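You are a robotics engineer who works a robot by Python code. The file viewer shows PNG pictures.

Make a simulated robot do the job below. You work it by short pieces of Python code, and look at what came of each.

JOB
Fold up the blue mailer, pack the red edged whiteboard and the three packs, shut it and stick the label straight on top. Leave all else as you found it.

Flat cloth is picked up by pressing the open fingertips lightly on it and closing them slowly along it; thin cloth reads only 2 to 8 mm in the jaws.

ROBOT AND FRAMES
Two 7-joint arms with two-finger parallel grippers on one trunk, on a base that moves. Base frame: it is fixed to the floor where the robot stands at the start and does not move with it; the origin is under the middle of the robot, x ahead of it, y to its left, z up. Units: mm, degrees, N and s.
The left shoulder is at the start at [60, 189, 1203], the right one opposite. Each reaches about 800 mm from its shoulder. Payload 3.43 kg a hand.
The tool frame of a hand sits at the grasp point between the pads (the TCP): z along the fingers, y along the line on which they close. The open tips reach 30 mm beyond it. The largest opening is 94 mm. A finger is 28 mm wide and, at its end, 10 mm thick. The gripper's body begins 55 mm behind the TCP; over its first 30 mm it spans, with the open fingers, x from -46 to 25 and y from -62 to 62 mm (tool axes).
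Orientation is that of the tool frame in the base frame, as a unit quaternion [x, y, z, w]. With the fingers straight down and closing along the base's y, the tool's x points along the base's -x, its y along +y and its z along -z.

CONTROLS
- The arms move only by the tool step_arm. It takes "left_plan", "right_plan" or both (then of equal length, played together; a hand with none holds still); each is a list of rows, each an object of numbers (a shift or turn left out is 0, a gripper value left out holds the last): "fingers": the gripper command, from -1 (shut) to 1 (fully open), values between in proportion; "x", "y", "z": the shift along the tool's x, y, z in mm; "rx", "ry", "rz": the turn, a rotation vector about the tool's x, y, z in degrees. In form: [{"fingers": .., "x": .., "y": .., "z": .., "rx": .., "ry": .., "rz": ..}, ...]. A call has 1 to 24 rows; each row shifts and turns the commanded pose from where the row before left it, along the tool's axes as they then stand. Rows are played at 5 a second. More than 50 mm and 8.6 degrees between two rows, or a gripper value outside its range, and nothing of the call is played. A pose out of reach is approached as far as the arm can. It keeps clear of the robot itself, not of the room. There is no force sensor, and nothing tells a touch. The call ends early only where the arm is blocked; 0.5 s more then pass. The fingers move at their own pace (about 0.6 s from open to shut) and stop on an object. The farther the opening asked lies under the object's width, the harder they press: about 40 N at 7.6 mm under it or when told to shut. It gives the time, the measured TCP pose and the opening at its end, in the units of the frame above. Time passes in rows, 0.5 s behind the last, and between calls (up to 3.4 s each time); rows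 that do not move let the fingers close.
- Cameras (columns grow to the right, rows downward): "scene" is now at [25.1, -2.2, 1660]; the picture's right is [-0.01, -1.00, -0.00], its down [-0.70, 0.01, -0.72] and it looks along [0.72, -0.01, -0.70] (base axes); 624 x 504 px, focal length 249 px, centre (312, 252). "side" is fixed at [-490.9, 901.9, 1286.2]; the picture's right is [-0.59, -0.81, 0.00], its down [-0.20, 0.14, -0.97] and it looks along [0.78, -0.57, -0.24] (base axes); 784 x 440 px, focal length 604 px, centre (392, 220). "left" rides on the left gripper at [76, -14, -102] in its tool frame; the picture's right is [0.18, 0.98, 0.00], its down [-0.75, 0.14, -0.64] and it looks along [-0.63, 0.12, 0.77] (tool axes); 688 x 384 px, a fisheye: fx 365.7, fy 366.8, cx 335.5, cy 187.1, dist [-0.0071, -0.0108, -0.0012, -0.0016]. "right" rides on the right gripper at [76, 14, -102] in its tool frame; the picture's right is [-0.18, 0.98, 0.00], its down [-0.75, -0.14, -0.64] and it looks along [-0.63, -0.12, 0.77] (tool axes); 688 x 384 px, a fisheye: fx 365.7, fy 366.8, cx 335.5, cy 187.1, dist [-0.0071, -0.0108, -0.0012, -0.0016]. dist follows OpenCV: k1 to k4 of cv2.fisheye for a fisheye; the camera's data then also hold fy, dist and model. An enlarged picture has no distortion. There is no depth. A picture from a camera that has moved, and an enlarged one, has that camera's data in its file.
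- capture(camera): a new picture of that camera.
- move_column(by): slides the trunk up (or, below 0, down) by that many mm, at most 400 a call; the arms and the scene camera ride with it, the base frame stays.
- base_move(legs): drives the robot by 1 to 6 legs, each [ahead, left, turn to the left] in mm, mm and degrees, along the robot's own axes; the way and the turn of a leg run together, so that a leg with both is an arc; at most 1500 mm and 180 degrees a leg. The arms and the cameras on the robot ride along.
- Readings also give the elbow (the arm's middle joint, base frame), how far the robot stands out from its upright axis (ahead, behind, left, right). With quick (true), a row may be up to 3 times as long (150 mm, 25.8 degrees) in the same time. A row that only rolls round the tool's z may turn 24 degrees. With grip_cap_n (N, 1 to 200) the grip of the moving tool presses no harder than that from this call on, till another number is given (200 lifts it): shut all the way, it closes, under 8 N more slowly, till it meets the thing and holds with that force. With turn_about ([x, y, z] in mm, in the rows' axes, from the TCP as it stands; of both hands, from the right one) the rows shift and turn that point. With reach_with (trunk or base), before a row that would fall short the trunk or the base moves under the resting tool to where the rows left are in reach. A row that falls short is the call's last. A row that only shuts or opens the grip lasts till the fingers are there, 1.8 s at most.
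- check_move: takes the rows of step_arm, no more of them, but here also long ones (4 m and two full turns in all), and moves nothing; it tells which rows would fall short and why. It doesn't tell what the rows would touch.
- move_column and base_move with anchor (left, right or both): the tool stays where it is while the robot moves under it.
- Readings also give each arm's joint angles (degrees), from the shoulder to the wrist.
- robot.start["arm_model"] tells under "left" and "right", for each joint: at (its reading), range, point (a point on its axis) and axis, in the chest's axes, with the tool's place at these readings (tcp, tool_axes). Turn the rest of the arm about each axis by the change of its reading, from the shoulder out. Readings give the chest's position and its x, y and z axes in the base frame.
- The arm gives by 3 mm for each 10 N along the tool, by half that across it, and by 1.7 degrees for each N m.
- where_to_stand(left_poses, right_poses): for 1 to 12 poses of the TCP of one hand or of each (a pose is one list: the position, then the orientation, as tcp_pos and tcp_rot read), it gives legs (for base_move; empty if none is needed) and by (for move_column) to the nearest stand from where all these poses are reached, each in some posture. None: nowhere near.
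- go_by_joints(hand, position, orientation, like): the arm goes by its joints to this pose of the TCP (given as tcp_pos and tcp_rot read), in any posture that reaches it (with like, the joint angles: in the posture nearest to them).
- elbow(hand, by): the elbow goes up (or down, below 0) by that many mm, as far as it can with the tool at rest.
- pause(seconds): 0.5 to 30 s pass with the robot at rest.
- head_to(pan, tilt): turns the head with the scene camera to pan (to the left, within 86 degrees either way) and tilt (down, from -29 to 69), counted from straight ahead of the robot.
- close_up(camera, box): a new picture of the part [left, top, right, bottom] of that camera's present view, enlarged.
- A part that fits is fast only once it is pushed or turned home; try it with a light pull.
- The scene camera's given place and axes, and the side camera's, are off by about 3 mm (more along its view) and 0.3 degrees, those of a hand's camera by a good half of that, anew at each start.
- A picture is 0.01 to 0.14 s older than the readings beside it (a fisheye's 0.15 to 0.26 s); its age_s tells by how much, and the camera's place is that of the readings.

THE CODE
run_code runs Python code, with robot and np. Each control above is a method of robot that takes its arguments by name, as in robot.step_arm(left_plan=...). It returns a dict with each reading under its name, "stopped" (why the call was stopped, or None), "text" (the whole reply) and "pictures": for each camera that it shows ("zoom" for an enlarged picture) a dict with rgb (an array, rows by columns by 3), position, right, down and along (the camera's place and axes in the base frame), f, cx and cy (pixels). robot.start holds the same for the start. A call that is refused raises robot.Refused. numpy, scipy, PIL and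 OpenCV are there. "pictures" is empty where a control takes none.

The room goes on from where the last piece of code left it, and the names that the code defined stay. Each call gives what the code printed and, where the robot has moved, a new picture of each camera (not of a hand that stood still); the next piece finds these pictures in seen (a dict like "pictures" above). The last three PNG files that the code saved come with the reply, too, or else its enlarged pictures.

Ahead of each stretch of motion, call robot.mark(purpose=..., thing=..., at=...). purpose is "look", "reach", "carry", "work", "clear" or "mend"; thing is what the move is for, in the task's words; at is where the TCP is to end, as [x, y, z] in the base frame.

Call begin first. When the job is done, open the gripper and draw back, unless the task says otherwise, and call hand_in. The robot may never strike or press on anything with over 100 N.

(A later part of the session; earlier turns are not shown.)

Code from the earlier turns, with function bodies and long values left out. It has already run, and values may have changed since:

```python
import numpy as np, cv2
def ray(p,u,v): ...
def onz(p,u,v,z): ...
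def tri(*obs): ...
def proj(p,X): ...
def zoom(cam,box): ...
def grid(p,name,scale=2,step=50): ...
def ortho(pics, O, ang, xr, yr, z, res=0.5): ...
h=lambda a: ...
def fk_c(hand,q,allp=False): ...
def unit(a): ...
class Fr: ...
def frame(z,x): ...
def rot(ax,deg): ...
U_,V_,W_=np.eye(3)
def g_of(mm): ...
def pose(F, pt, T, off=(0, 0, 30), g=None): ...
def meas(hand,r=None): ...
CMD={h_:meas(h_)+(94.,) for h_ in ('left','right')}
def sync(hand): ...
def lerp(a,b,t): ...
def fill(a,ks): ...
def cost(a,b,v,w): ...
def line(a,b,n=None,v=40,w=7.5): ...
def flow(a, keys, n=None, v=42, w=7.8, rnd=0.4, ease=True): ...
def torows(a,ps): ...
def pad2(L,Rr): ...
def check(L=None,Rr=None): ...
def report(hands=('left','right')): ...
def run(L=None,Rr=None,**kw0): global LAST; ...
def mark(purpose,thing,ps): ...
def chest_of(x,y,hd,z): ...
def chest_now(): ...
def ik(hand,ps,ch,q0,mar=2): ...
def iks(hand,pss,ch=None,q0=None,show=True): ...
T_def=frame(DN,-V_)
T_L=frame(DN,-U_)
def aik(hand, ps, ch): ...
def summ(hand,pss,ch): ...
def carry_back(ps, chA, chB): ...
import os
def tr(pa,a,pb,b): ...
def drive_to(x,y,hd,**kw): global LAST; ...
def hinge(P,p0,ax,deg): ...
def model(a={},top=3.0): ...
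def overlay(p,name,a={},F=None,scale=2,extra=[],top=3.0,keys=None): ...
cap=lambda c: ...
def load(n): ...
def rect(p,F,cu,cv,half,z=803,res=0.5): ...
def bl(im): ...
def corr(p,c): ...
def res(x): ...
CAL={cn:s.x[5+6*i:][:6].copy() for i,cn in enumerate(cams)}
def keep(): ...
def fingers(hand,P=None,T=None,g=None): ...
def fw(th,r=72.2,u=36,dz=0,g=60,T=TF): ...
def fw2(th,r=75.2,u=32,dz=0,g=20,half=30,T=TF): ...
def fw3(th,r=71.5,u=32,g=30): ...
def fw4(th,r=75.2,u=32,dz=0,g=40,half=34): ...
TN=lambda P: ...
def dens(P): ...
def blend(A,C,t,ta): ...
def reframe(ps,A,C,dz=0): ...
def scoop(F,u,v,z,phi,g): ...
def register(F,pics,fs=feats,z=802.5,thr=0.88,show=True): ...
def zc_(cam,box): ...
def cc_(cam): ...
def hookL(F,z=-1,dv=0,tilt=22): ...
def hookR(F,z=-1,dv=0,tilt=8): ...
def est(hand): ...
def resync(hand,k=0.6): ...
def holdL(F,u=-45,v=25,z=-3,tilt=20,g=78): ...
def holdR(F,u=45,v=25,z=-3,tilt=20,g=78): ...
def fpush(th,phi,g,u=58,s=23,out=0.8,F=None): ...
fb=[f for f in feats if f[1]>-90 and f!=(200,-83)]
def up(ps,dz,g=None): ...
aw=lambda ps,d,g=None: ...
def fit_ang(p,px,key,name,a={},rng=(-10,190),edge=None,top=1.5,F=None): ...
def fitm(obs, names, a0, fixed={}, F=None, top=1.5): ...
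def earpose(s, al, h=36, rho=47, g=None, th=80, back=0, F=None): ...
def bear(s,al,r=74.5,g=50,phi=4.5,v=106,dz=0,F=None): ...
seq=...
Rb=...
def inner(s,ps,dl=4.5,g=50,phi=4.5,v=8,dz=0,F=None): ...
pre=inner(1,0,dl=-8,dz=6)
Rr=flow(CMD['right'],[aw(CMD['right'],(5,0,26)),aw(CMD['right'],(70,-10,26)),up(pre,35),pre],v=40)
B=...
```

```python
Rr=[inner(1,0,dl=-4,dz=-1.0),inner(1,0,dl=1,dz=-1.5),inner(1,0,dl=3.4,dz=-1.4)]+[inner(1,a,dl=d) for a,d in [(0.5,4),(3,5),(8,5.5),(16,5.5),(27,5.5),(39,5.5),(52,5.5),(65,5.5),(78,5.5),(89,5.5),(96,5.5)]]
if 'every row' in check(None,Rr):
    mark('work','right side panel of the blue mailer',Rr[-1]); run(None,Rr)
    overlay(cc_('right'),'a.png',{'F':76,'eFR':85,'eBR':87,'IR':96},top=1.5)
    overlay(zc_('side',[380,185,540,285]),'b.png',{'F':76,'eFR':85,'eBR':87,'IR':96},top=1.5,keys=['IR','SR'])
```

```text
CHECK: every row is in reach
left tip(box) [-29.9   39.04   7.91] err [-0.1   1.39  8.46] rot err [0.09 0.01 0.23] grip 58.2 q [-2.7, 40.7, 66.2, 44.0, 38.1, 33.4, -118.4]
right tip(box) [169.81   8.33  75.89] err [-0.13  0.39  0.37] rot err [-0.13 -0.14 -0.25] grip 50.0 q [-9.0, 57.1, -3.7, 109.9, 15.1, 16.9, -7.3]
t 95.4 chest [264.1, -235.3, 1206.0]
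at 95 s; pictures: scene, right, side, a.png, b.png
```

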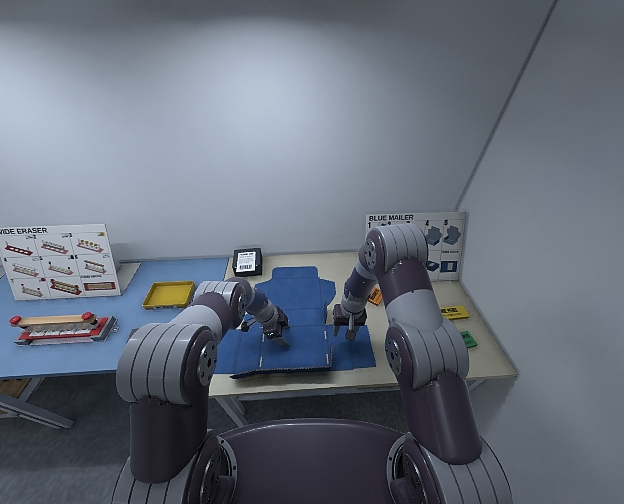

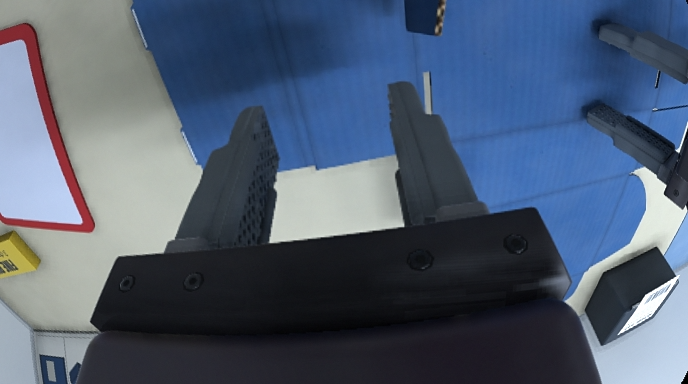

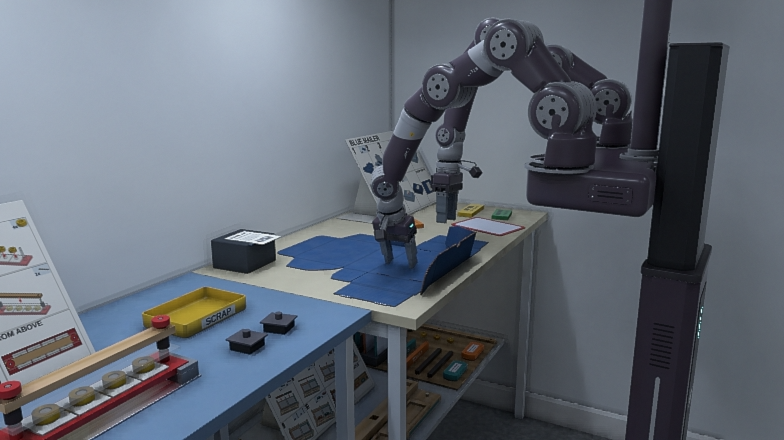

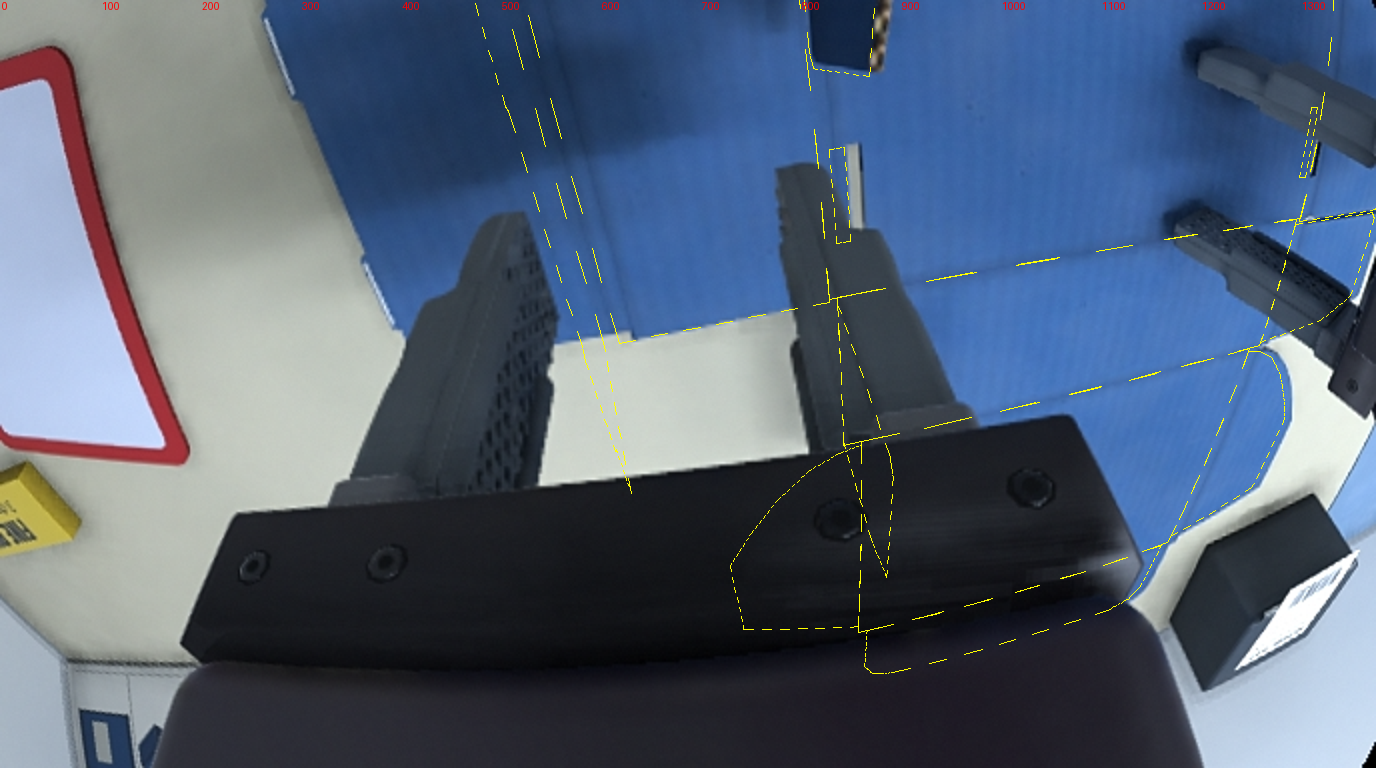

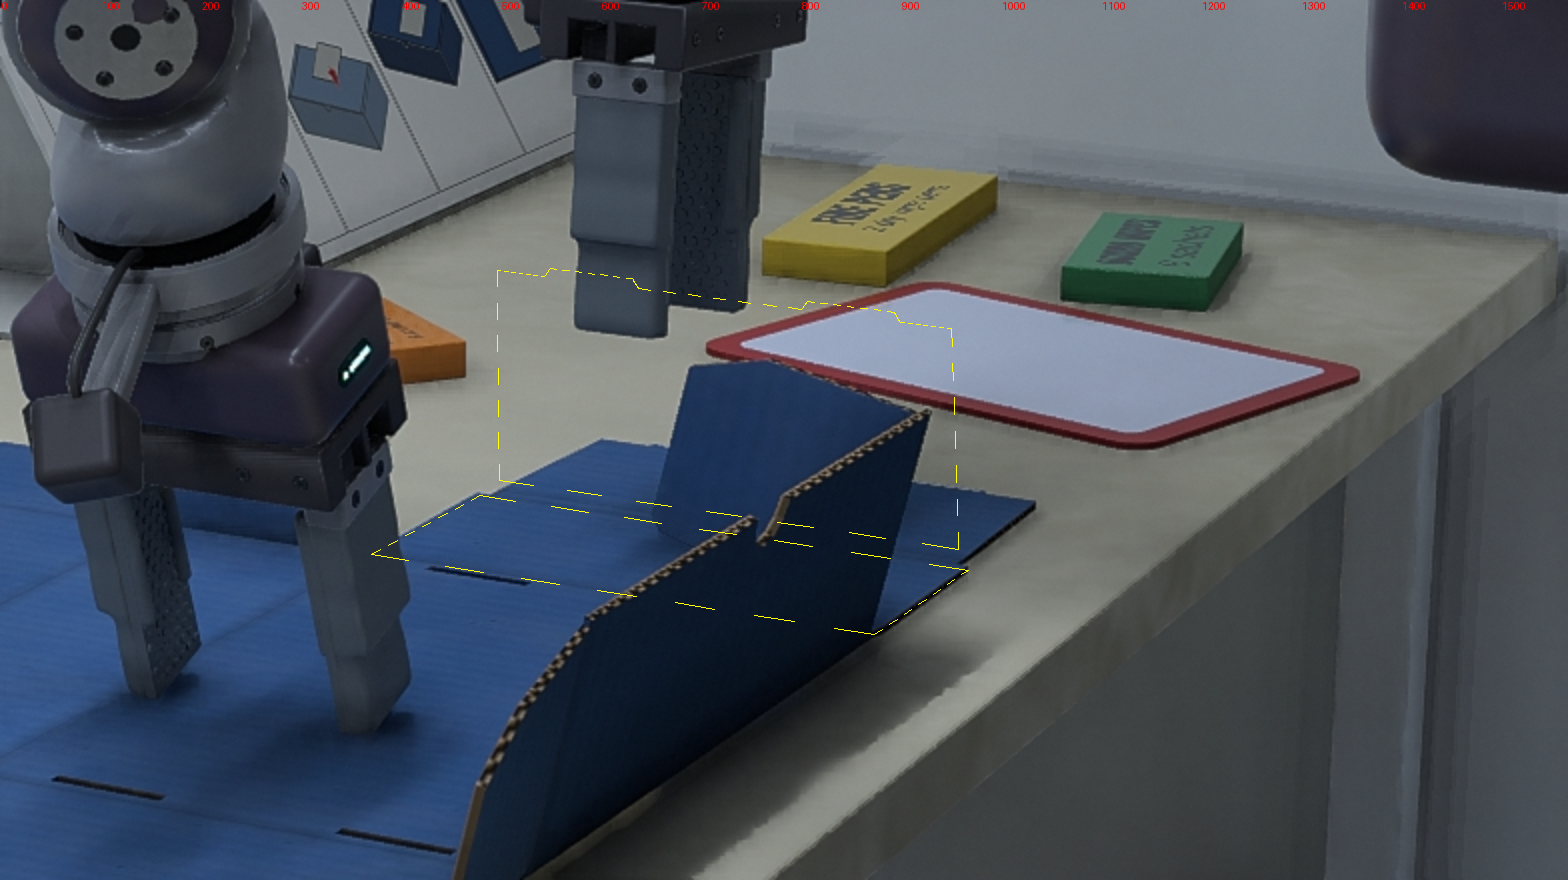

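```python
B=register(B,[zc_('scene',[200,240,420,420]),zc_('side',[275,205,505,330])],[f for f in fb if f[0]<250])
z5=zc_('side',[440,225,505,262]);overlay(z5,'a.png',{'F':76,'eFR':85,'eBR':87},keys=['IR','SR'])
z6=zc_('right',[110,0,340,190]);overlay(z6,'b.png',{'F':76,'eFR':85,'eBR':87},keys=['IR','SR'])
```

```text
shift [0.22 0.19 0.06] [(np.float64(0.0), 8, array([-0.9, -0.6])), (np.float64(1.0), 9, array([1.4, 0.5]))]
at 95 s; pictures: a.png, b.png
```

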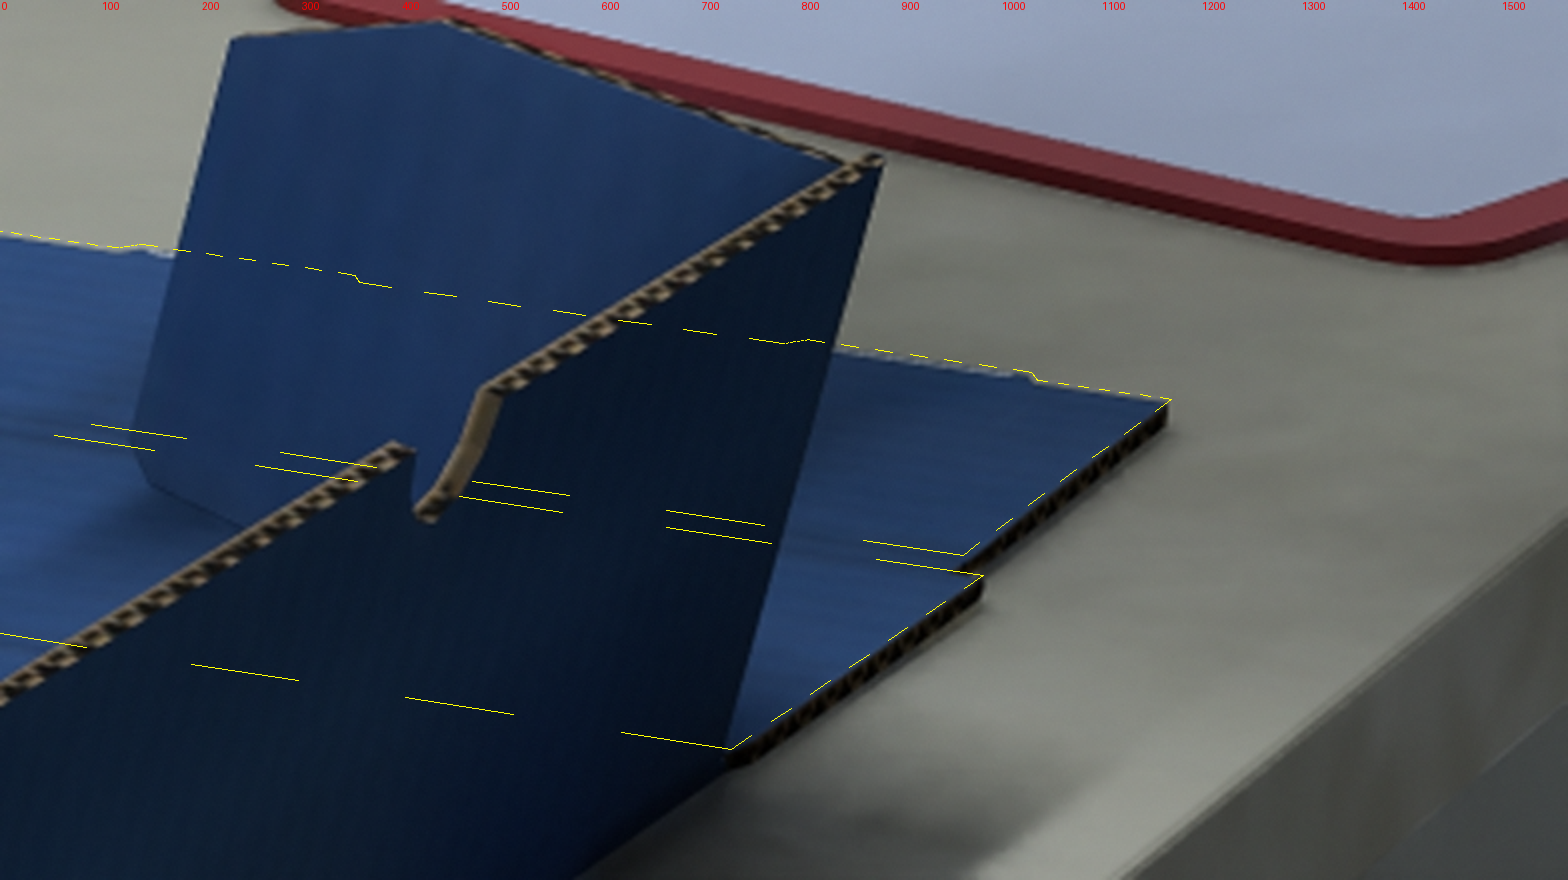

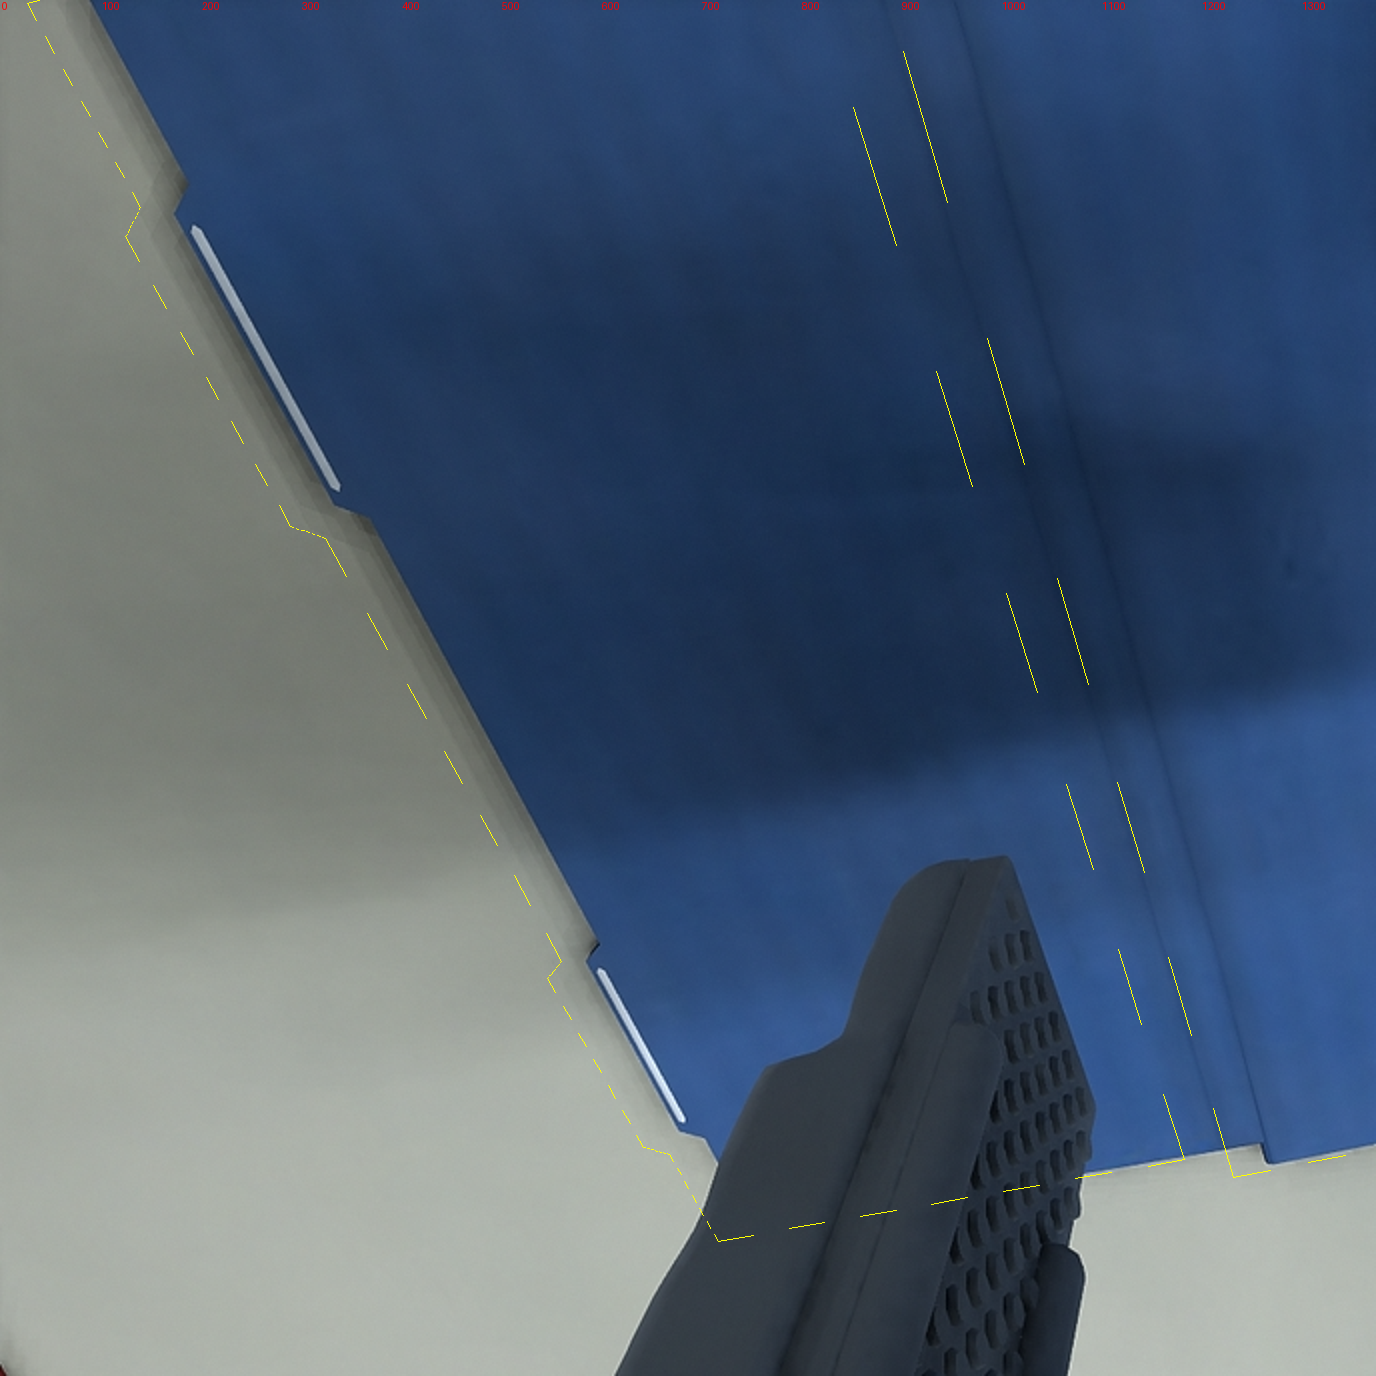

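```python
fl=sorted(x[:-4] for x in os.listdir('pics') if x.endswith('zoom.png'))
ref=zoom('side',[275,205,505,330])
for n in fl[-34:]:
    p=load(n)
    if np.linalg.norm(p['position']-ref['position'])<1 and abs(p['f']-ref['f'])<1 and abs(p['cx']-ref['cx'])<1:
        print(n,end=' ');register(B,[corr(p,CAL['side'])],[f for f in fb if f[0]<150])
```

```text
082_zoom Traceback (most recent call last):
  File "code50", line 7, in <module>
    print(n,end=' ');register(B,[corr(p,CAL['side'])],[f for f in fb if f[0]<150])
                     ~~~~~~~~^^^^^^^^^^^^^^^^^^^^^^^^^^^^^^^^^^^^^^^^^^^^^^^^^^^^^
  File "code34", line 16, in register
    s_=least_squares(f,[0,0,0],loss='soft_l1')
  File "code34", line 15, in <lambda>
    f=lambda x:np.r_[x[0]-np.radians(x[2])*ob[:,2]-ob[:,3],x[1]+np.radians(x[2])*ob[:,1]-ob[:,4]]
                                           ~~^^^^^
IndexError: too many indices for array: array is 1-dimensional, but 2 were indexed
at 95 s; pictures: 166_zoom.png
```

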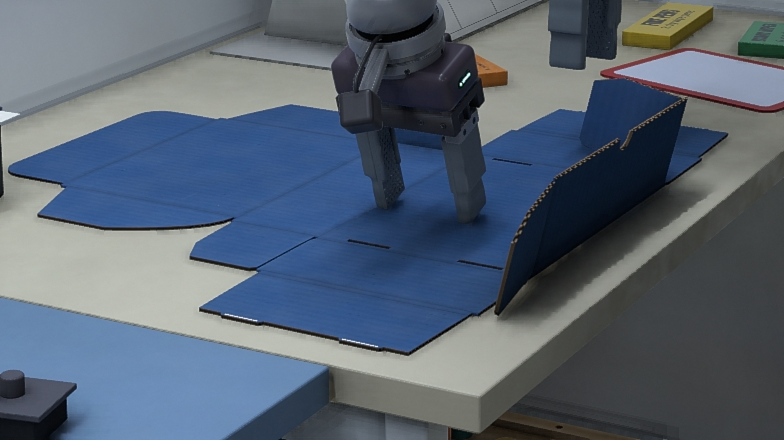

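```python
for n in fl[-26:]:
    p=load(n)
    if np.linalg.norm(p['position']-ref['position'])<1 and abs(p['f']-ref['f'])<1 and abs(p['cx']-ref['cx'])<1:
        print(n,end=' ')
        try: register(B,[corr(p,CAL['side'])],[f for f in fb if f[0]<150])
        except Exception as e: print('-')
print(est('right')[1]-CMD['right'][0],est('right')[2]-CMD['right'][0])
overlay(zc_('side',[420,180,500,230]),'a.png',keys=[],extra=fingers('right',*CMD['right'][:2]))
```

```text
110_zoom shift [-0.64 -1.67 -0.25] [(np.float64(0.0), 8, array([-0., -0.]))]
114_zoom shift [-0.75 -1.49 -0.3 ] [(np.float64(0.0), 8, array([-0.,  0.]))]
135_zoom shift [-0.45 -0.89 -0.12] [(np.float64(0.0), 9, array([-0.7,  0. ]))]
143_zoom shift [-1.03 -0.51  0.02] [(np.float64(0.0), 8, array([0.2, 0. ]))]
154_zoom shift [-1.03 -0.51  0.02] [(np.float64(0.0), 8, array([0.2, 0. ]))]
163_zoom shift [-1.08 -0.44  0.05] [(np.float64(0.0), 8, array([0.2, 0. ]))]
[0.3  0.28 0.37] [ 1.02 -1.28  1.62]
at 95 s; pictures: a.png
```

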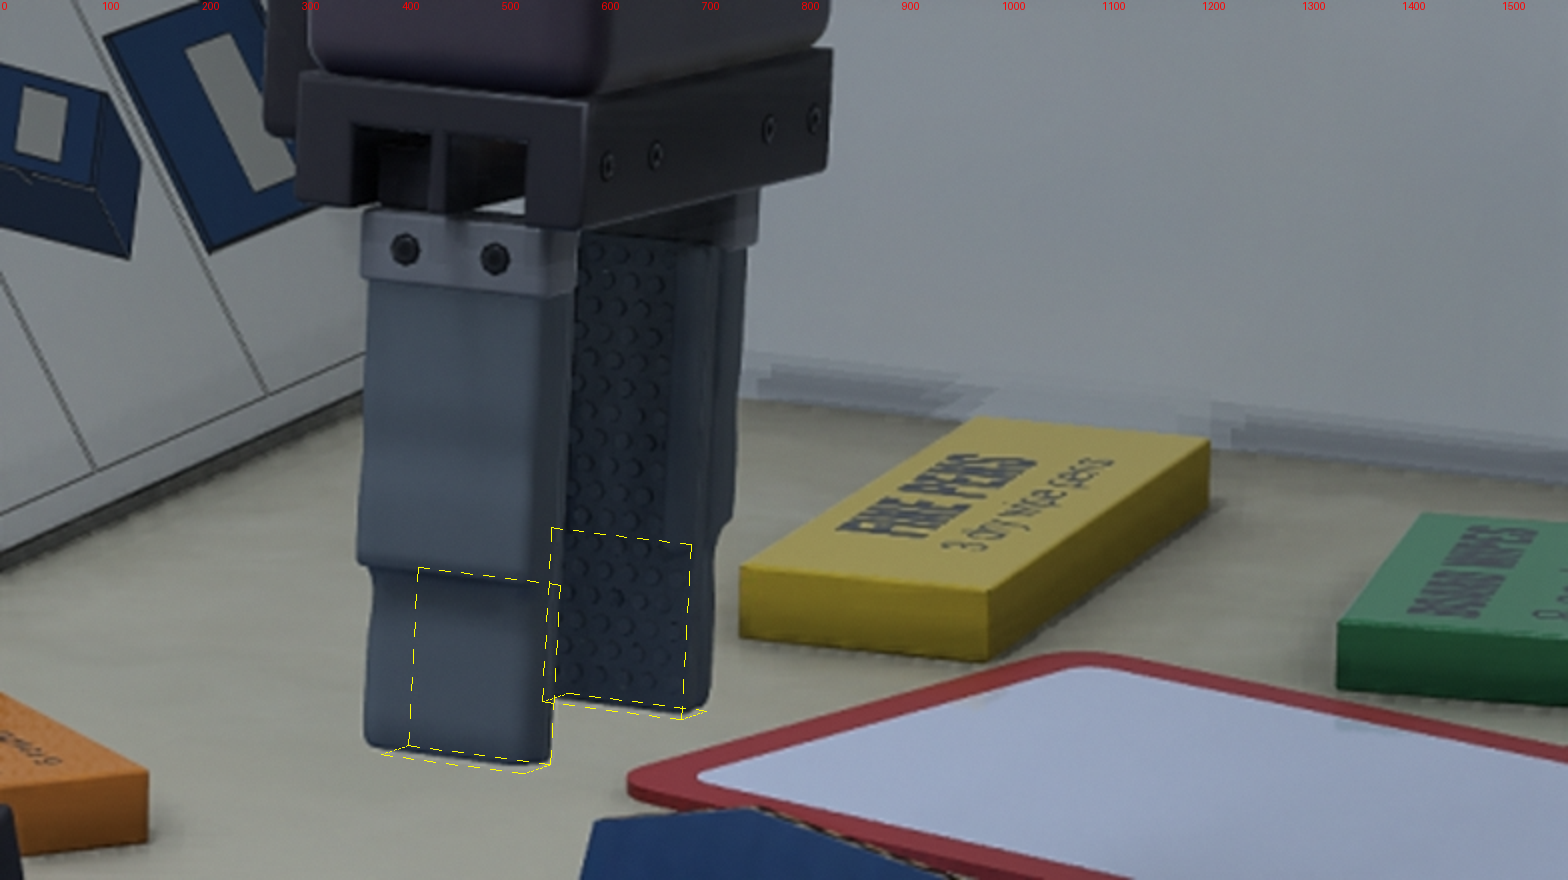

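```python
B=Fr(B.p(-1.3,-0.4,0),B.ang)
Rr=flow(CMD['right'],[inner(1,0,dl=-10,dz=45),inner(1,0,dl=-6,dz=2)],v=36)+[inner(1,0,dl=-3,dz=-2.4),inner(1,0,dl=2,dz=-2.4),inner(1,0,dl=5,dz=-2.4),inner(1,0,dl=5.3,dz=-1.8)]+[inner(1,a,dl=d) for a,d in [(1,5.6),(4,6),(10,6),(18,6),(27,6)]]
if 'every row' in check(None,Rr):
    mark('mend','right side panel of the blue mailer',Rr[-1]); run(None,Rr)
    overlay(zc_('side',[420,205,520,265]),'b.png',{'F':76,'eFR':85,'eBR':87,'IR':27},top=1.5,keys=['IR','SR'])
```

```text
CHECK: every row is in reach
left tip(box) [-28.99  39.28   7.83] err [-0.1   1.39  8.46] rot err [0.11 0.43 0.14] grip 58.1 q [-2.7, 40.8, 66.0, 44.1, 37.7, 33.2, -118.1]
right tip(box) [242.86   7.53  34.26] err [ 4.42 -0.46 -0.21] rot err [-0.03 -0.75 -0.32] grip 51.4 q [1.0, 61.7, 0.1, 105.6, 16.2, 13.3, -18.7]
t 98.5 chest [264.9, -236.4, 1207.3]
at 99 s; pictures: scene, right, side, b.png
```

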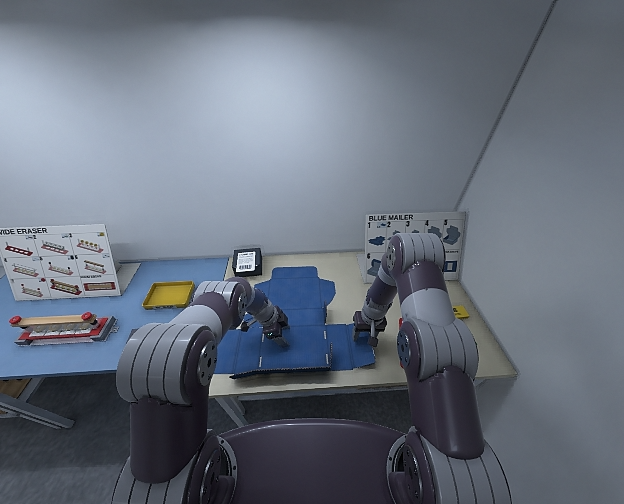

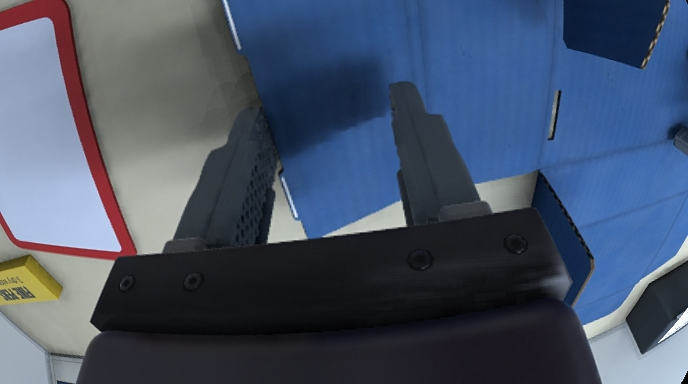

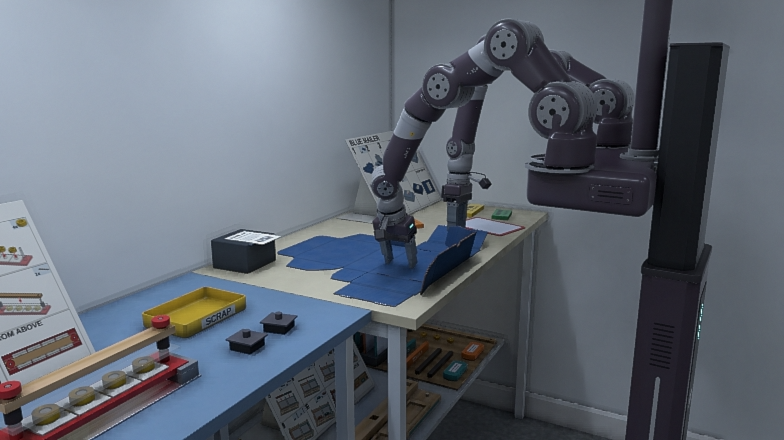

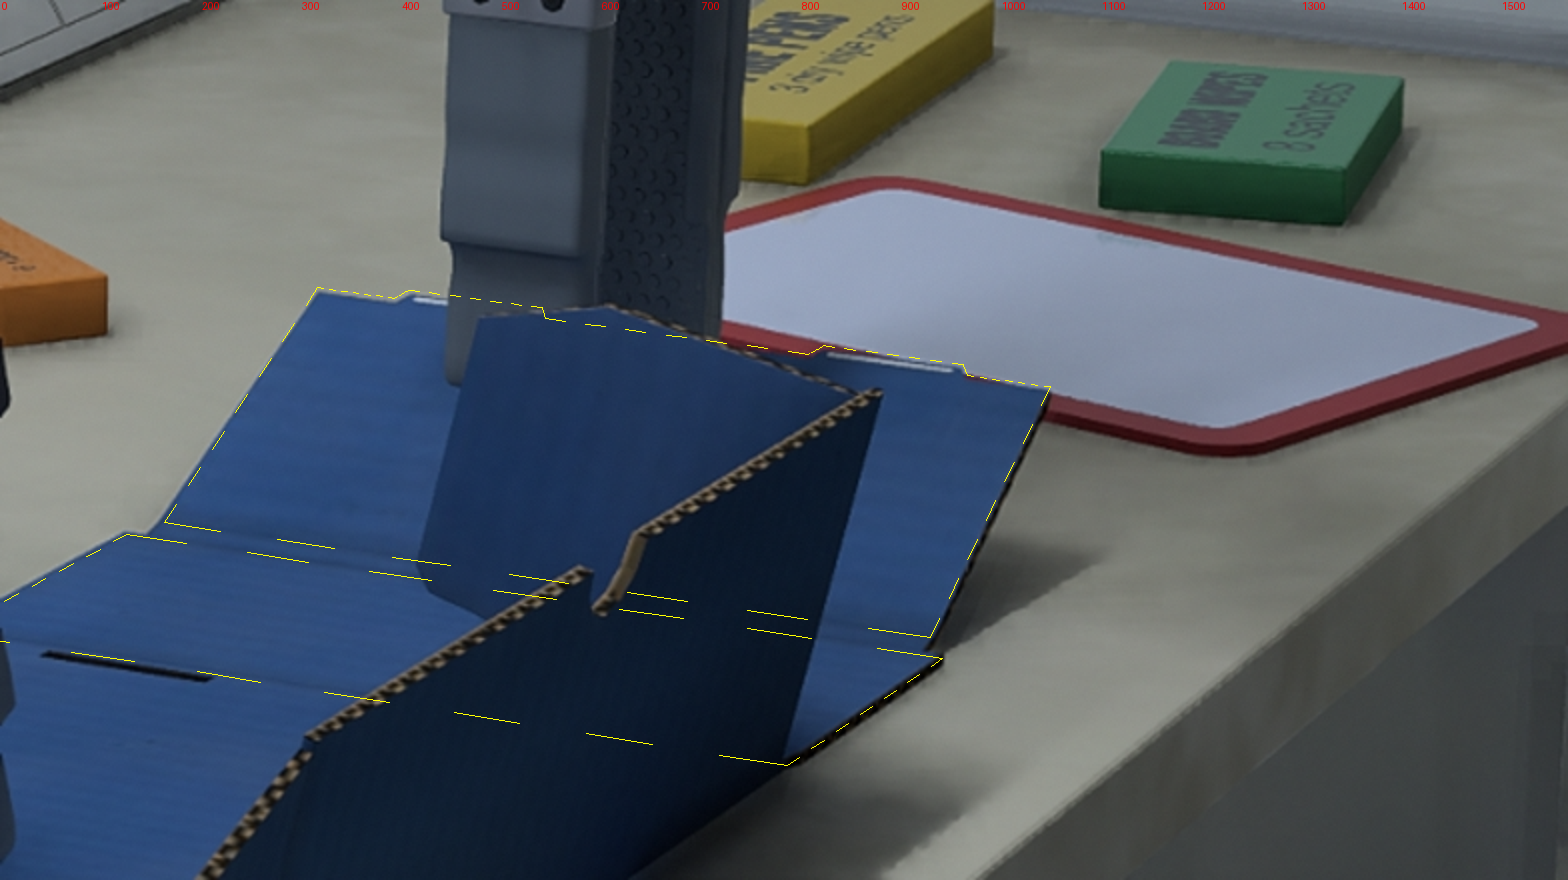

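```python
Rr=[inner(1,a,dl=d) for a,d in [(36,6),(48,6),(61,6),(74,6),(86,6),(95,6),(97,6)]]
Rb=[inner(1,a,dl=d) for a,d in [(90,6),(76,5),(61,3),(50,-1),(46,-12)]]
if 'every row' in check(None,Rr+Rb):
    mark('work','right side panel of the blue mailer',Rb[-1]); run(None,Rr+Rb)
    zb=zc_('side',[400,195,520,265]);overlay(zb,'b.png',{'F':76,'eFR':85,'eBR':87,'IR':43},top=1.5,keys=['IR','SR'])
```

```text
CHECK: every row is in reach
left tip(box) [-29.    39.3    7.86] err [-0.19  1.43  8.46] rot err [0.08 0.27 0.13] grip 58.1 q [-2.7, 40.7, 66.1, 44.1, 38.0, 33.3, -118.3]
right tip(box) [239.84   8.4   66.29] err [ 2.51  0.5  -0.16] rot err [-0.22 -0.   -0.31] grip 49.9 q [0.9, 56.3, 0.8, 107.4, 15.9, 16.5, -18.1]
t 101.5 chest [264.6, -235.0, 1207.7]
at 102 s; pictures: scene, right, side, b.png
```

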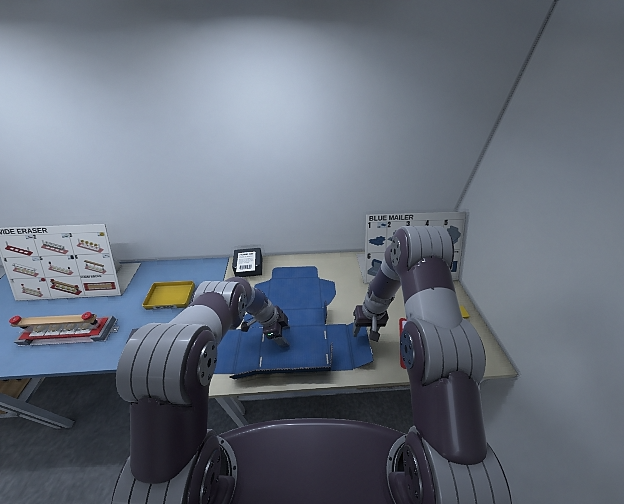

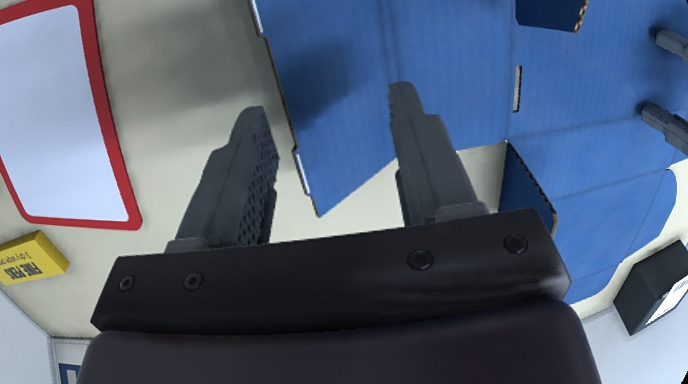

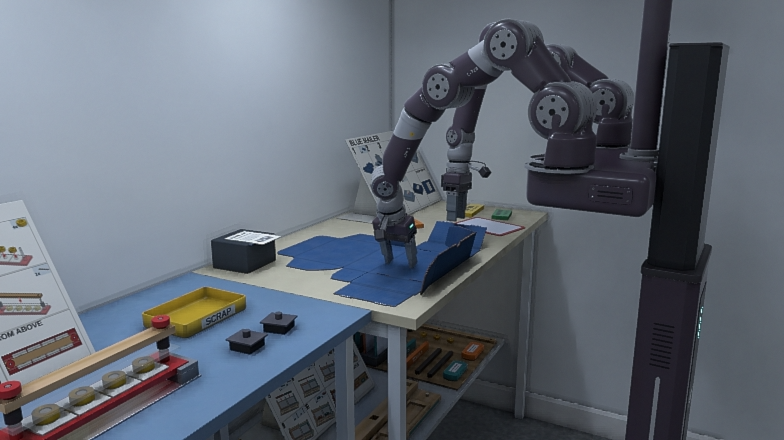

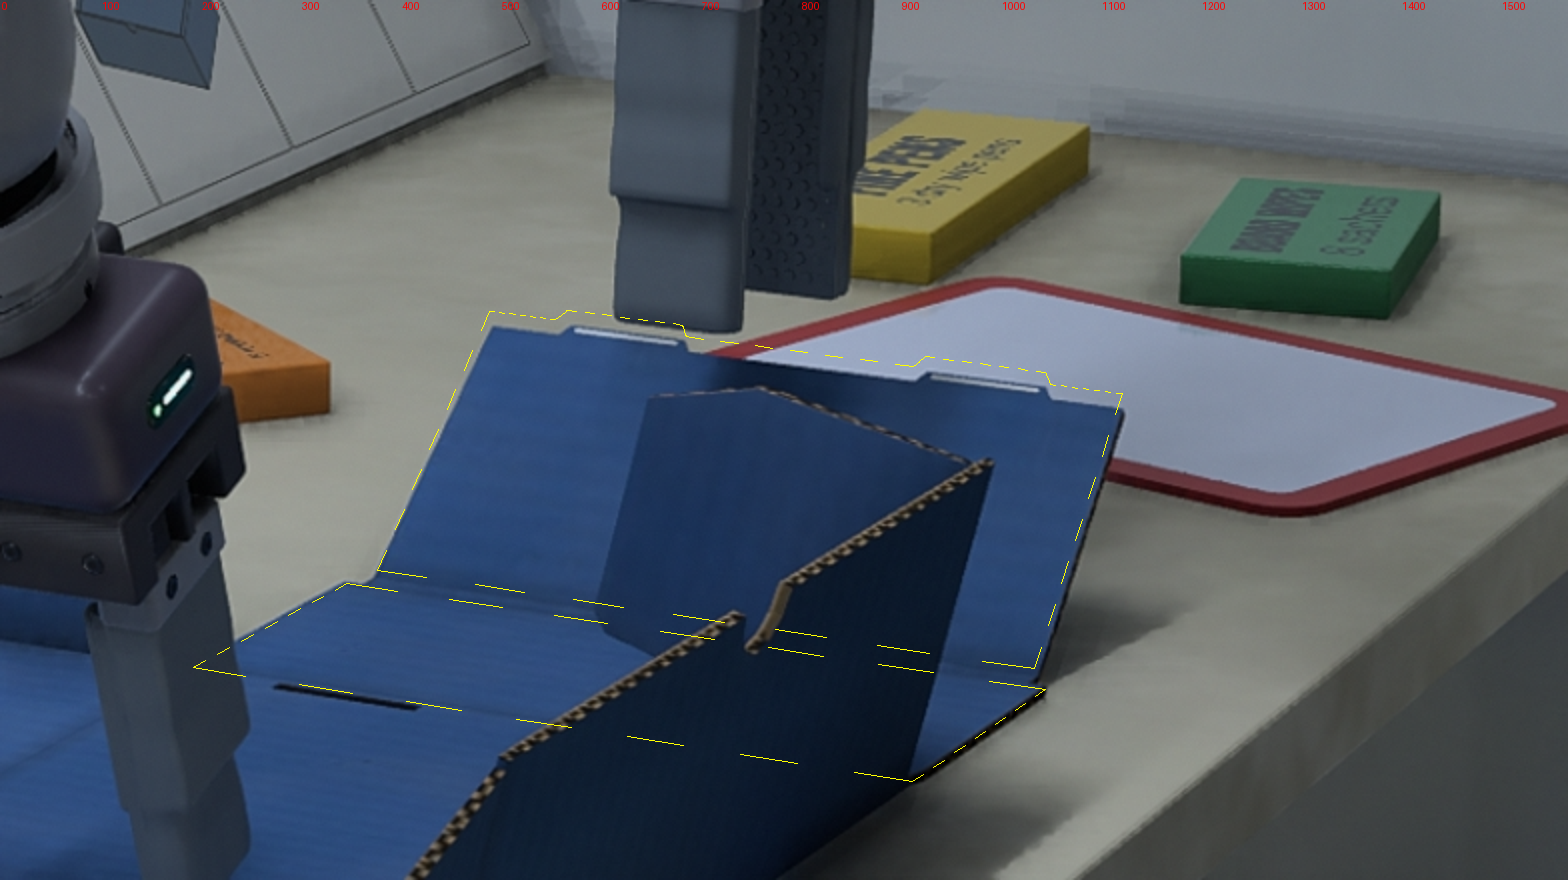

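```python
resync('right',0.5)
st=earpose(-1,-25)
L=flow(CMD['left'],[up(CMD['left'],95),up(earpose(-1,-25),62),st],n=14,rnd=0.35)
hr=lambda z:holdR(B,u=45,v=15,z=z,tilt=10,g=94)
Rr=flow(CMD['right'],[up(CMD['right'],42),hr(108),hr(10)],n=14,rnd=0.3)+[hr(1),hr(-5.5)]
if 'every row' in check(L,Rr):
    mark('reach','left front ear of the blue mailer',st); run(L,Rr); resync('left',0.7)
    overlay(zc_('side',[275,190,505,330]),'a.png',{'F':76,'eFR':85,'eBR':87,'IR':37,'eFL':-10},top=1.5,extra=fingers('left')+fingers('right'))
```

```text
right read-cmd [ 2.51  0.5  -0.16] cam-cmd [1.76 1.03 0.76]
CHECK: left hand would fall short: row 12, 13, 14 (row 12: joint 2, 7 at its end (1 is at the shoulder); short by 19.0 mm and 1.0 degrees; another posture of the arm reaches the last pose; with reach_with the robot looks for a place from which the rows are in reach)
at 102 s; pictures: scene, side
```

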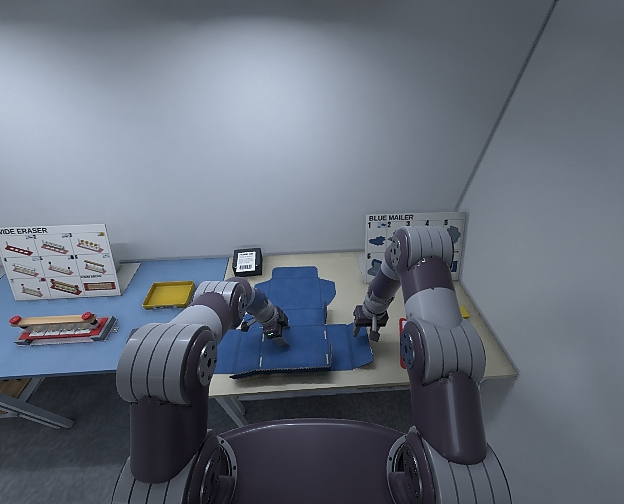

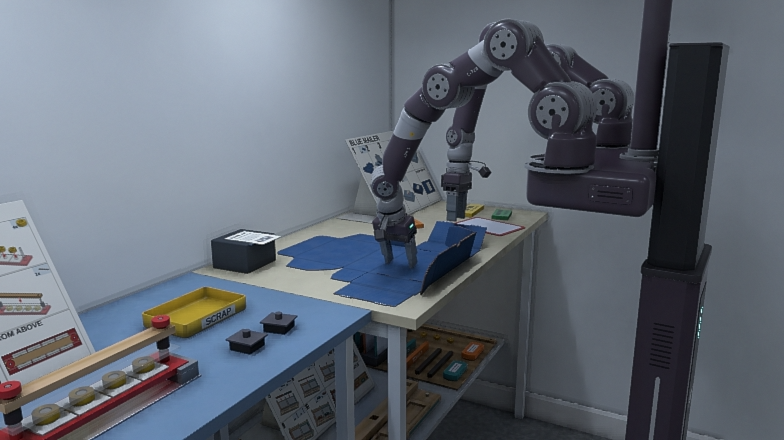

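```python
ep=lambda a,**k:earpose(-1,a,th=88,**k)
st=ep(-40,rho=50)
L=flow(CMD['left'],[pose(B,(-75,25,100),T_L,g=56),up(st,66),st],n=14,rnd=0.35)
Lw=[ep(a) for a in (-16,6,30,56,82,108,130,148,158,162)]
Lb=[ep(a) for a in (152,132,110,88,72)]+[ep(66,h=62)]
print(B.inv(st[0]))
check(L,Rr);check(L[::2]+[L[-1]]+Lw+Lb,None)
```

```text
[-167.84 -159.05   64.9 ]
CHECK: every row is in reach
CHECK: every row is in reach
at 102 s; pictures: scene, side
```

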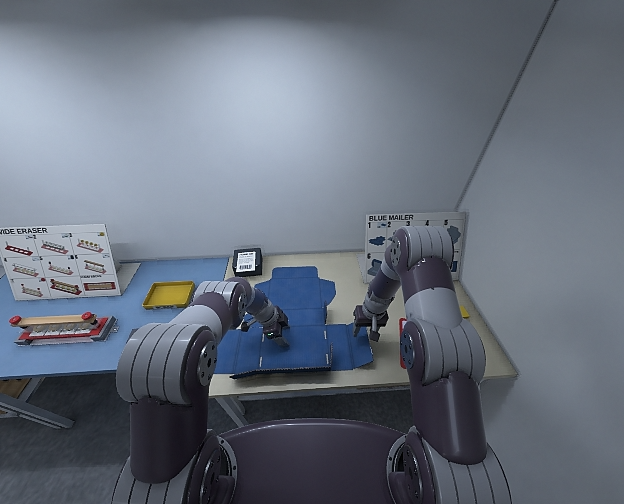

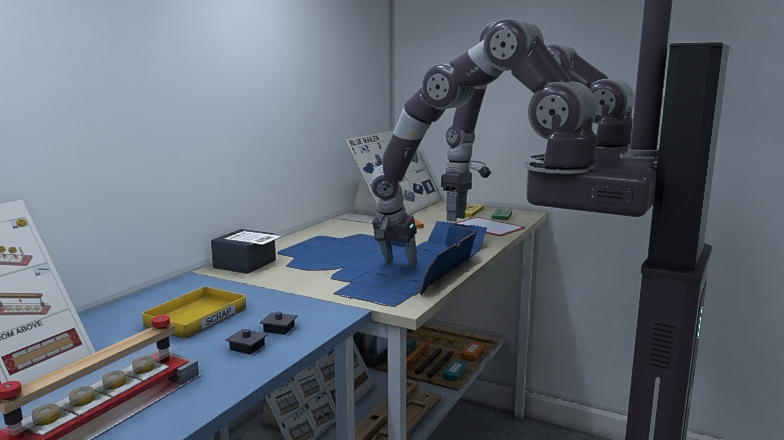

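```python
from matplotlib.path import Path as MPath
```

```text
Traceback (most recent call last):
  File "code56", line 2, in <module>
    from matplotlib.path import Path as MPath
ModuleNotFoundError: No module named 'matplotlib'
at 102 s; pictures: none, as the robot has not moved
```

```python
def gboxes(hand,g):
    cy=-15.5 if hand=='left' else 15.5;h_=g/2
    return {'tip+':((-13,13),(h_,h_+10),(2,30)),'tip-':((-13,13),(-h_-10,-h_),(2,30)),'fin+':((-14,14),(h_,h_+15),(-55,2)),'fin-':((-14,14),(-h_-15,-h_),(-55,2)),
     'body':((-25,25),(-max(53,h_+15),max(53,h_+15)),(-105,-55)),'motor':((-46,-25),(-22,22),(-98,-55)),'wrist':((-42,42),(-42,42),(-245,-105)),'cam':((64,104),(cy-17,cy+17),(-132,-90)),'brk':((35,80),(cy-14,cy+8),(-140,-112))}
def samp(P,step=4):
    o=P[0];e1=unit(P[1]-P[0]);n=unit(sum(np.cross(P[i]-o,P[i+1]-o) for i in range(1,len(P)-1)));e2=np.cross(n,e1)
    q=np.stack([(P-o)@e1,(P-o)@e2],1).astype(np.float32)
    G=np.stack(np.meshgrid(np.arange(q[:,0].min(),q[:,0].max(),step),np.arange(q[:,1].min(),q[:,1].max(),step)),-1).reshape(-1,2)
    G=G[[cv2.pointPolygonTest(q,(float(a),float(b)),False)>0 for a,b in G]]
    E=np.concatenate([P[i]+np.linspace(0,1,int(np.linalg.norm(P[(i+1)%len(P)]-P[i])/2)+2)[:,None]*(P[(i+1)%len(P)]-P[i]) for i in range(len(P))])
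    return np.concatenate([o+G[:,:1]*e1+G[:,1:]*e2,E])
def cloud(a,F=None,skip=()): F=F or B;return {k:F.p(samp(P)) for k,P in model(a,1.5).items() if not k.startswith('slot') and k not in skip}
def bdist(pts,ps,bx):
    q=(pts-ps[0])@ps[1];b=np.array(bx,float);d=np.maximum(b[:,0]-q,q-b[:,1]);return float((np.linalg.norm(np.maximum(d,0),axis=1)+np.minimum(d.max(1),0)).min())
def gpts(hand,ps):
    out=[]
    for b in gboxes(hand,ps[2]).values(): out.append(np.stack(np.meshgrid(*[np.linspace(a,c,max(2,int((c-a)/10)+1)) for a,c in b]),-1).reshape(-1,3))
    return ps[0]+np.concatenate(out)@ps[1].T
def clear(hand,path,cl,lim=12,sub=3,start=True):
    pth=fill(CMD[hand],path);pth=([CMD[hand]] if start else [])+pth;res={}
    for i in range(len(pth)-1):
        for t in np.linspace(0,1,sub+1)[1:]:
            ps=lerp(pth[i],pth[i+1],t)
            for k,pts in cl.items():
                pp=pts[np.linalg.norm(pts-ps[0],axis=1)<290]
                if len(pp)==0: continue
                for n,bx in gboxes(hand,ps[2]).items():
                    d=bdist(pp,ps,bx)-1.5
                    if d<lim and d<res.get((n,k),(1e9,))[0]: res[(n,k)]=(round(d,1),i)
    print(hand,'near:',res)
def hh(L,Rr):
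    L=fill(CMD['left'],L or [CMD['left']]);Rr=fill(CMD['right'],Rr or [CMD['right']]);L,Rr=pad2(L,Rr)
    d=[min(bdist(gpts('left',a),b,bx) for bx in gboxes('right',b[2]).values()) for a,b in zip(L,Rr)];print('hand-hand min %.0f at %d'%(min(d),int(np.argmin(d))))
A={'F':76,'eFR':85,'eBR':87,'IR':37,'eFL':-10}
cl=cloud(A,skip=('base','B','Lid','T','SL','SR'))
clear('left',L,cl);clear('right',Rr,cl);hh(L,Rr);hh(Lw,[Rr[-1]])
```

```text
left near: {('tip+', 'eFL'): (8.7, 12), ('fin+', 'eFL'): (4.9, 13)}
right near: {}
hand-hand min 150 at 7
hand-hand min 63 at 9
at 102 s; pictures: none, as the robot has not moved
```

```python
mark('reach','left front ear of the blue mailer',st); run(L,Rr)
mark('work','left front ear of the blue mailer',Lw[-1]); run(Lw+[ep(163)],None,grip_cap_n=16)
za=zc_('side',[330,195,520,330])
run(Lb,None)
overlay(za,'a.png',{**A,'F':88,'eFL':160},top=1.5,keys=['F','eFL'])
zb=zc_('scene',[200,260,420,420]);overlay(zb,'b.png',{**A,'eFL':85},top=1.5)
```

```text
left tip(box) [-165.06 -159.39   34.62] err [ 2.78 -1.34 -0.3 ] rot err [-0.09  0.01 -0.04] grip 57.0 q [8.7, 11.0, 73.4, 100.8, -1.1, -7.1, -95.4]
right tip(box) [29.24 14.69  5.94] err [-3.06 -0.28  9.2 ] rot err [-0.05 -0.2   0.03] grip 94.1 q [-24.7, 65.9, 8.1, 86.7, 31.0, 17.9, -96.9]
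t 105.6 chest [263.4, -234.2, 1205.4]
left tip(box) [-84.83 -78.47  38.12] err [ 1.28 -0.31  0.41] rot err [0.04 0.22 0.28] grip 15.3 q [-9.6, 19.3, 65.0, 87.6, -5.5, 6.2, -72.5]
right tip(box) [29.28 14.78  5.94] err [-3.02 -0.19  9.2 ] rot err [-0.05 -0.2   0.03] grip 94.1 q [-24.7, 66.8, 6.1, 88.1, 31.3, 17.7, -97.3]
t 108.9 chest [263.3, -235.1, 1204.1]
left tip(box) [-149.52  -82.24   64.42] err [1.4  1.03 0.87] rot err [ 0.13 -0.13  0.27] grip 56.3 q [3.7, 14.3, 62.4, 94.9, 0.7, 6.2, -92.1]
right tip(box) [29.32 14.88  5.94] err [-2.98 -0.1   9.2 ] rot err [-0.05 -0.2   0.03] grip 94.1 q [-24.7, 66.8, 6.0, 88.1, 31.4, 17.7, -97.3]
t 110.6 chest [263.4, -235.2, 1204.0]
at 111 s; pictures: scene, right, left, side, a.png, b.png
```

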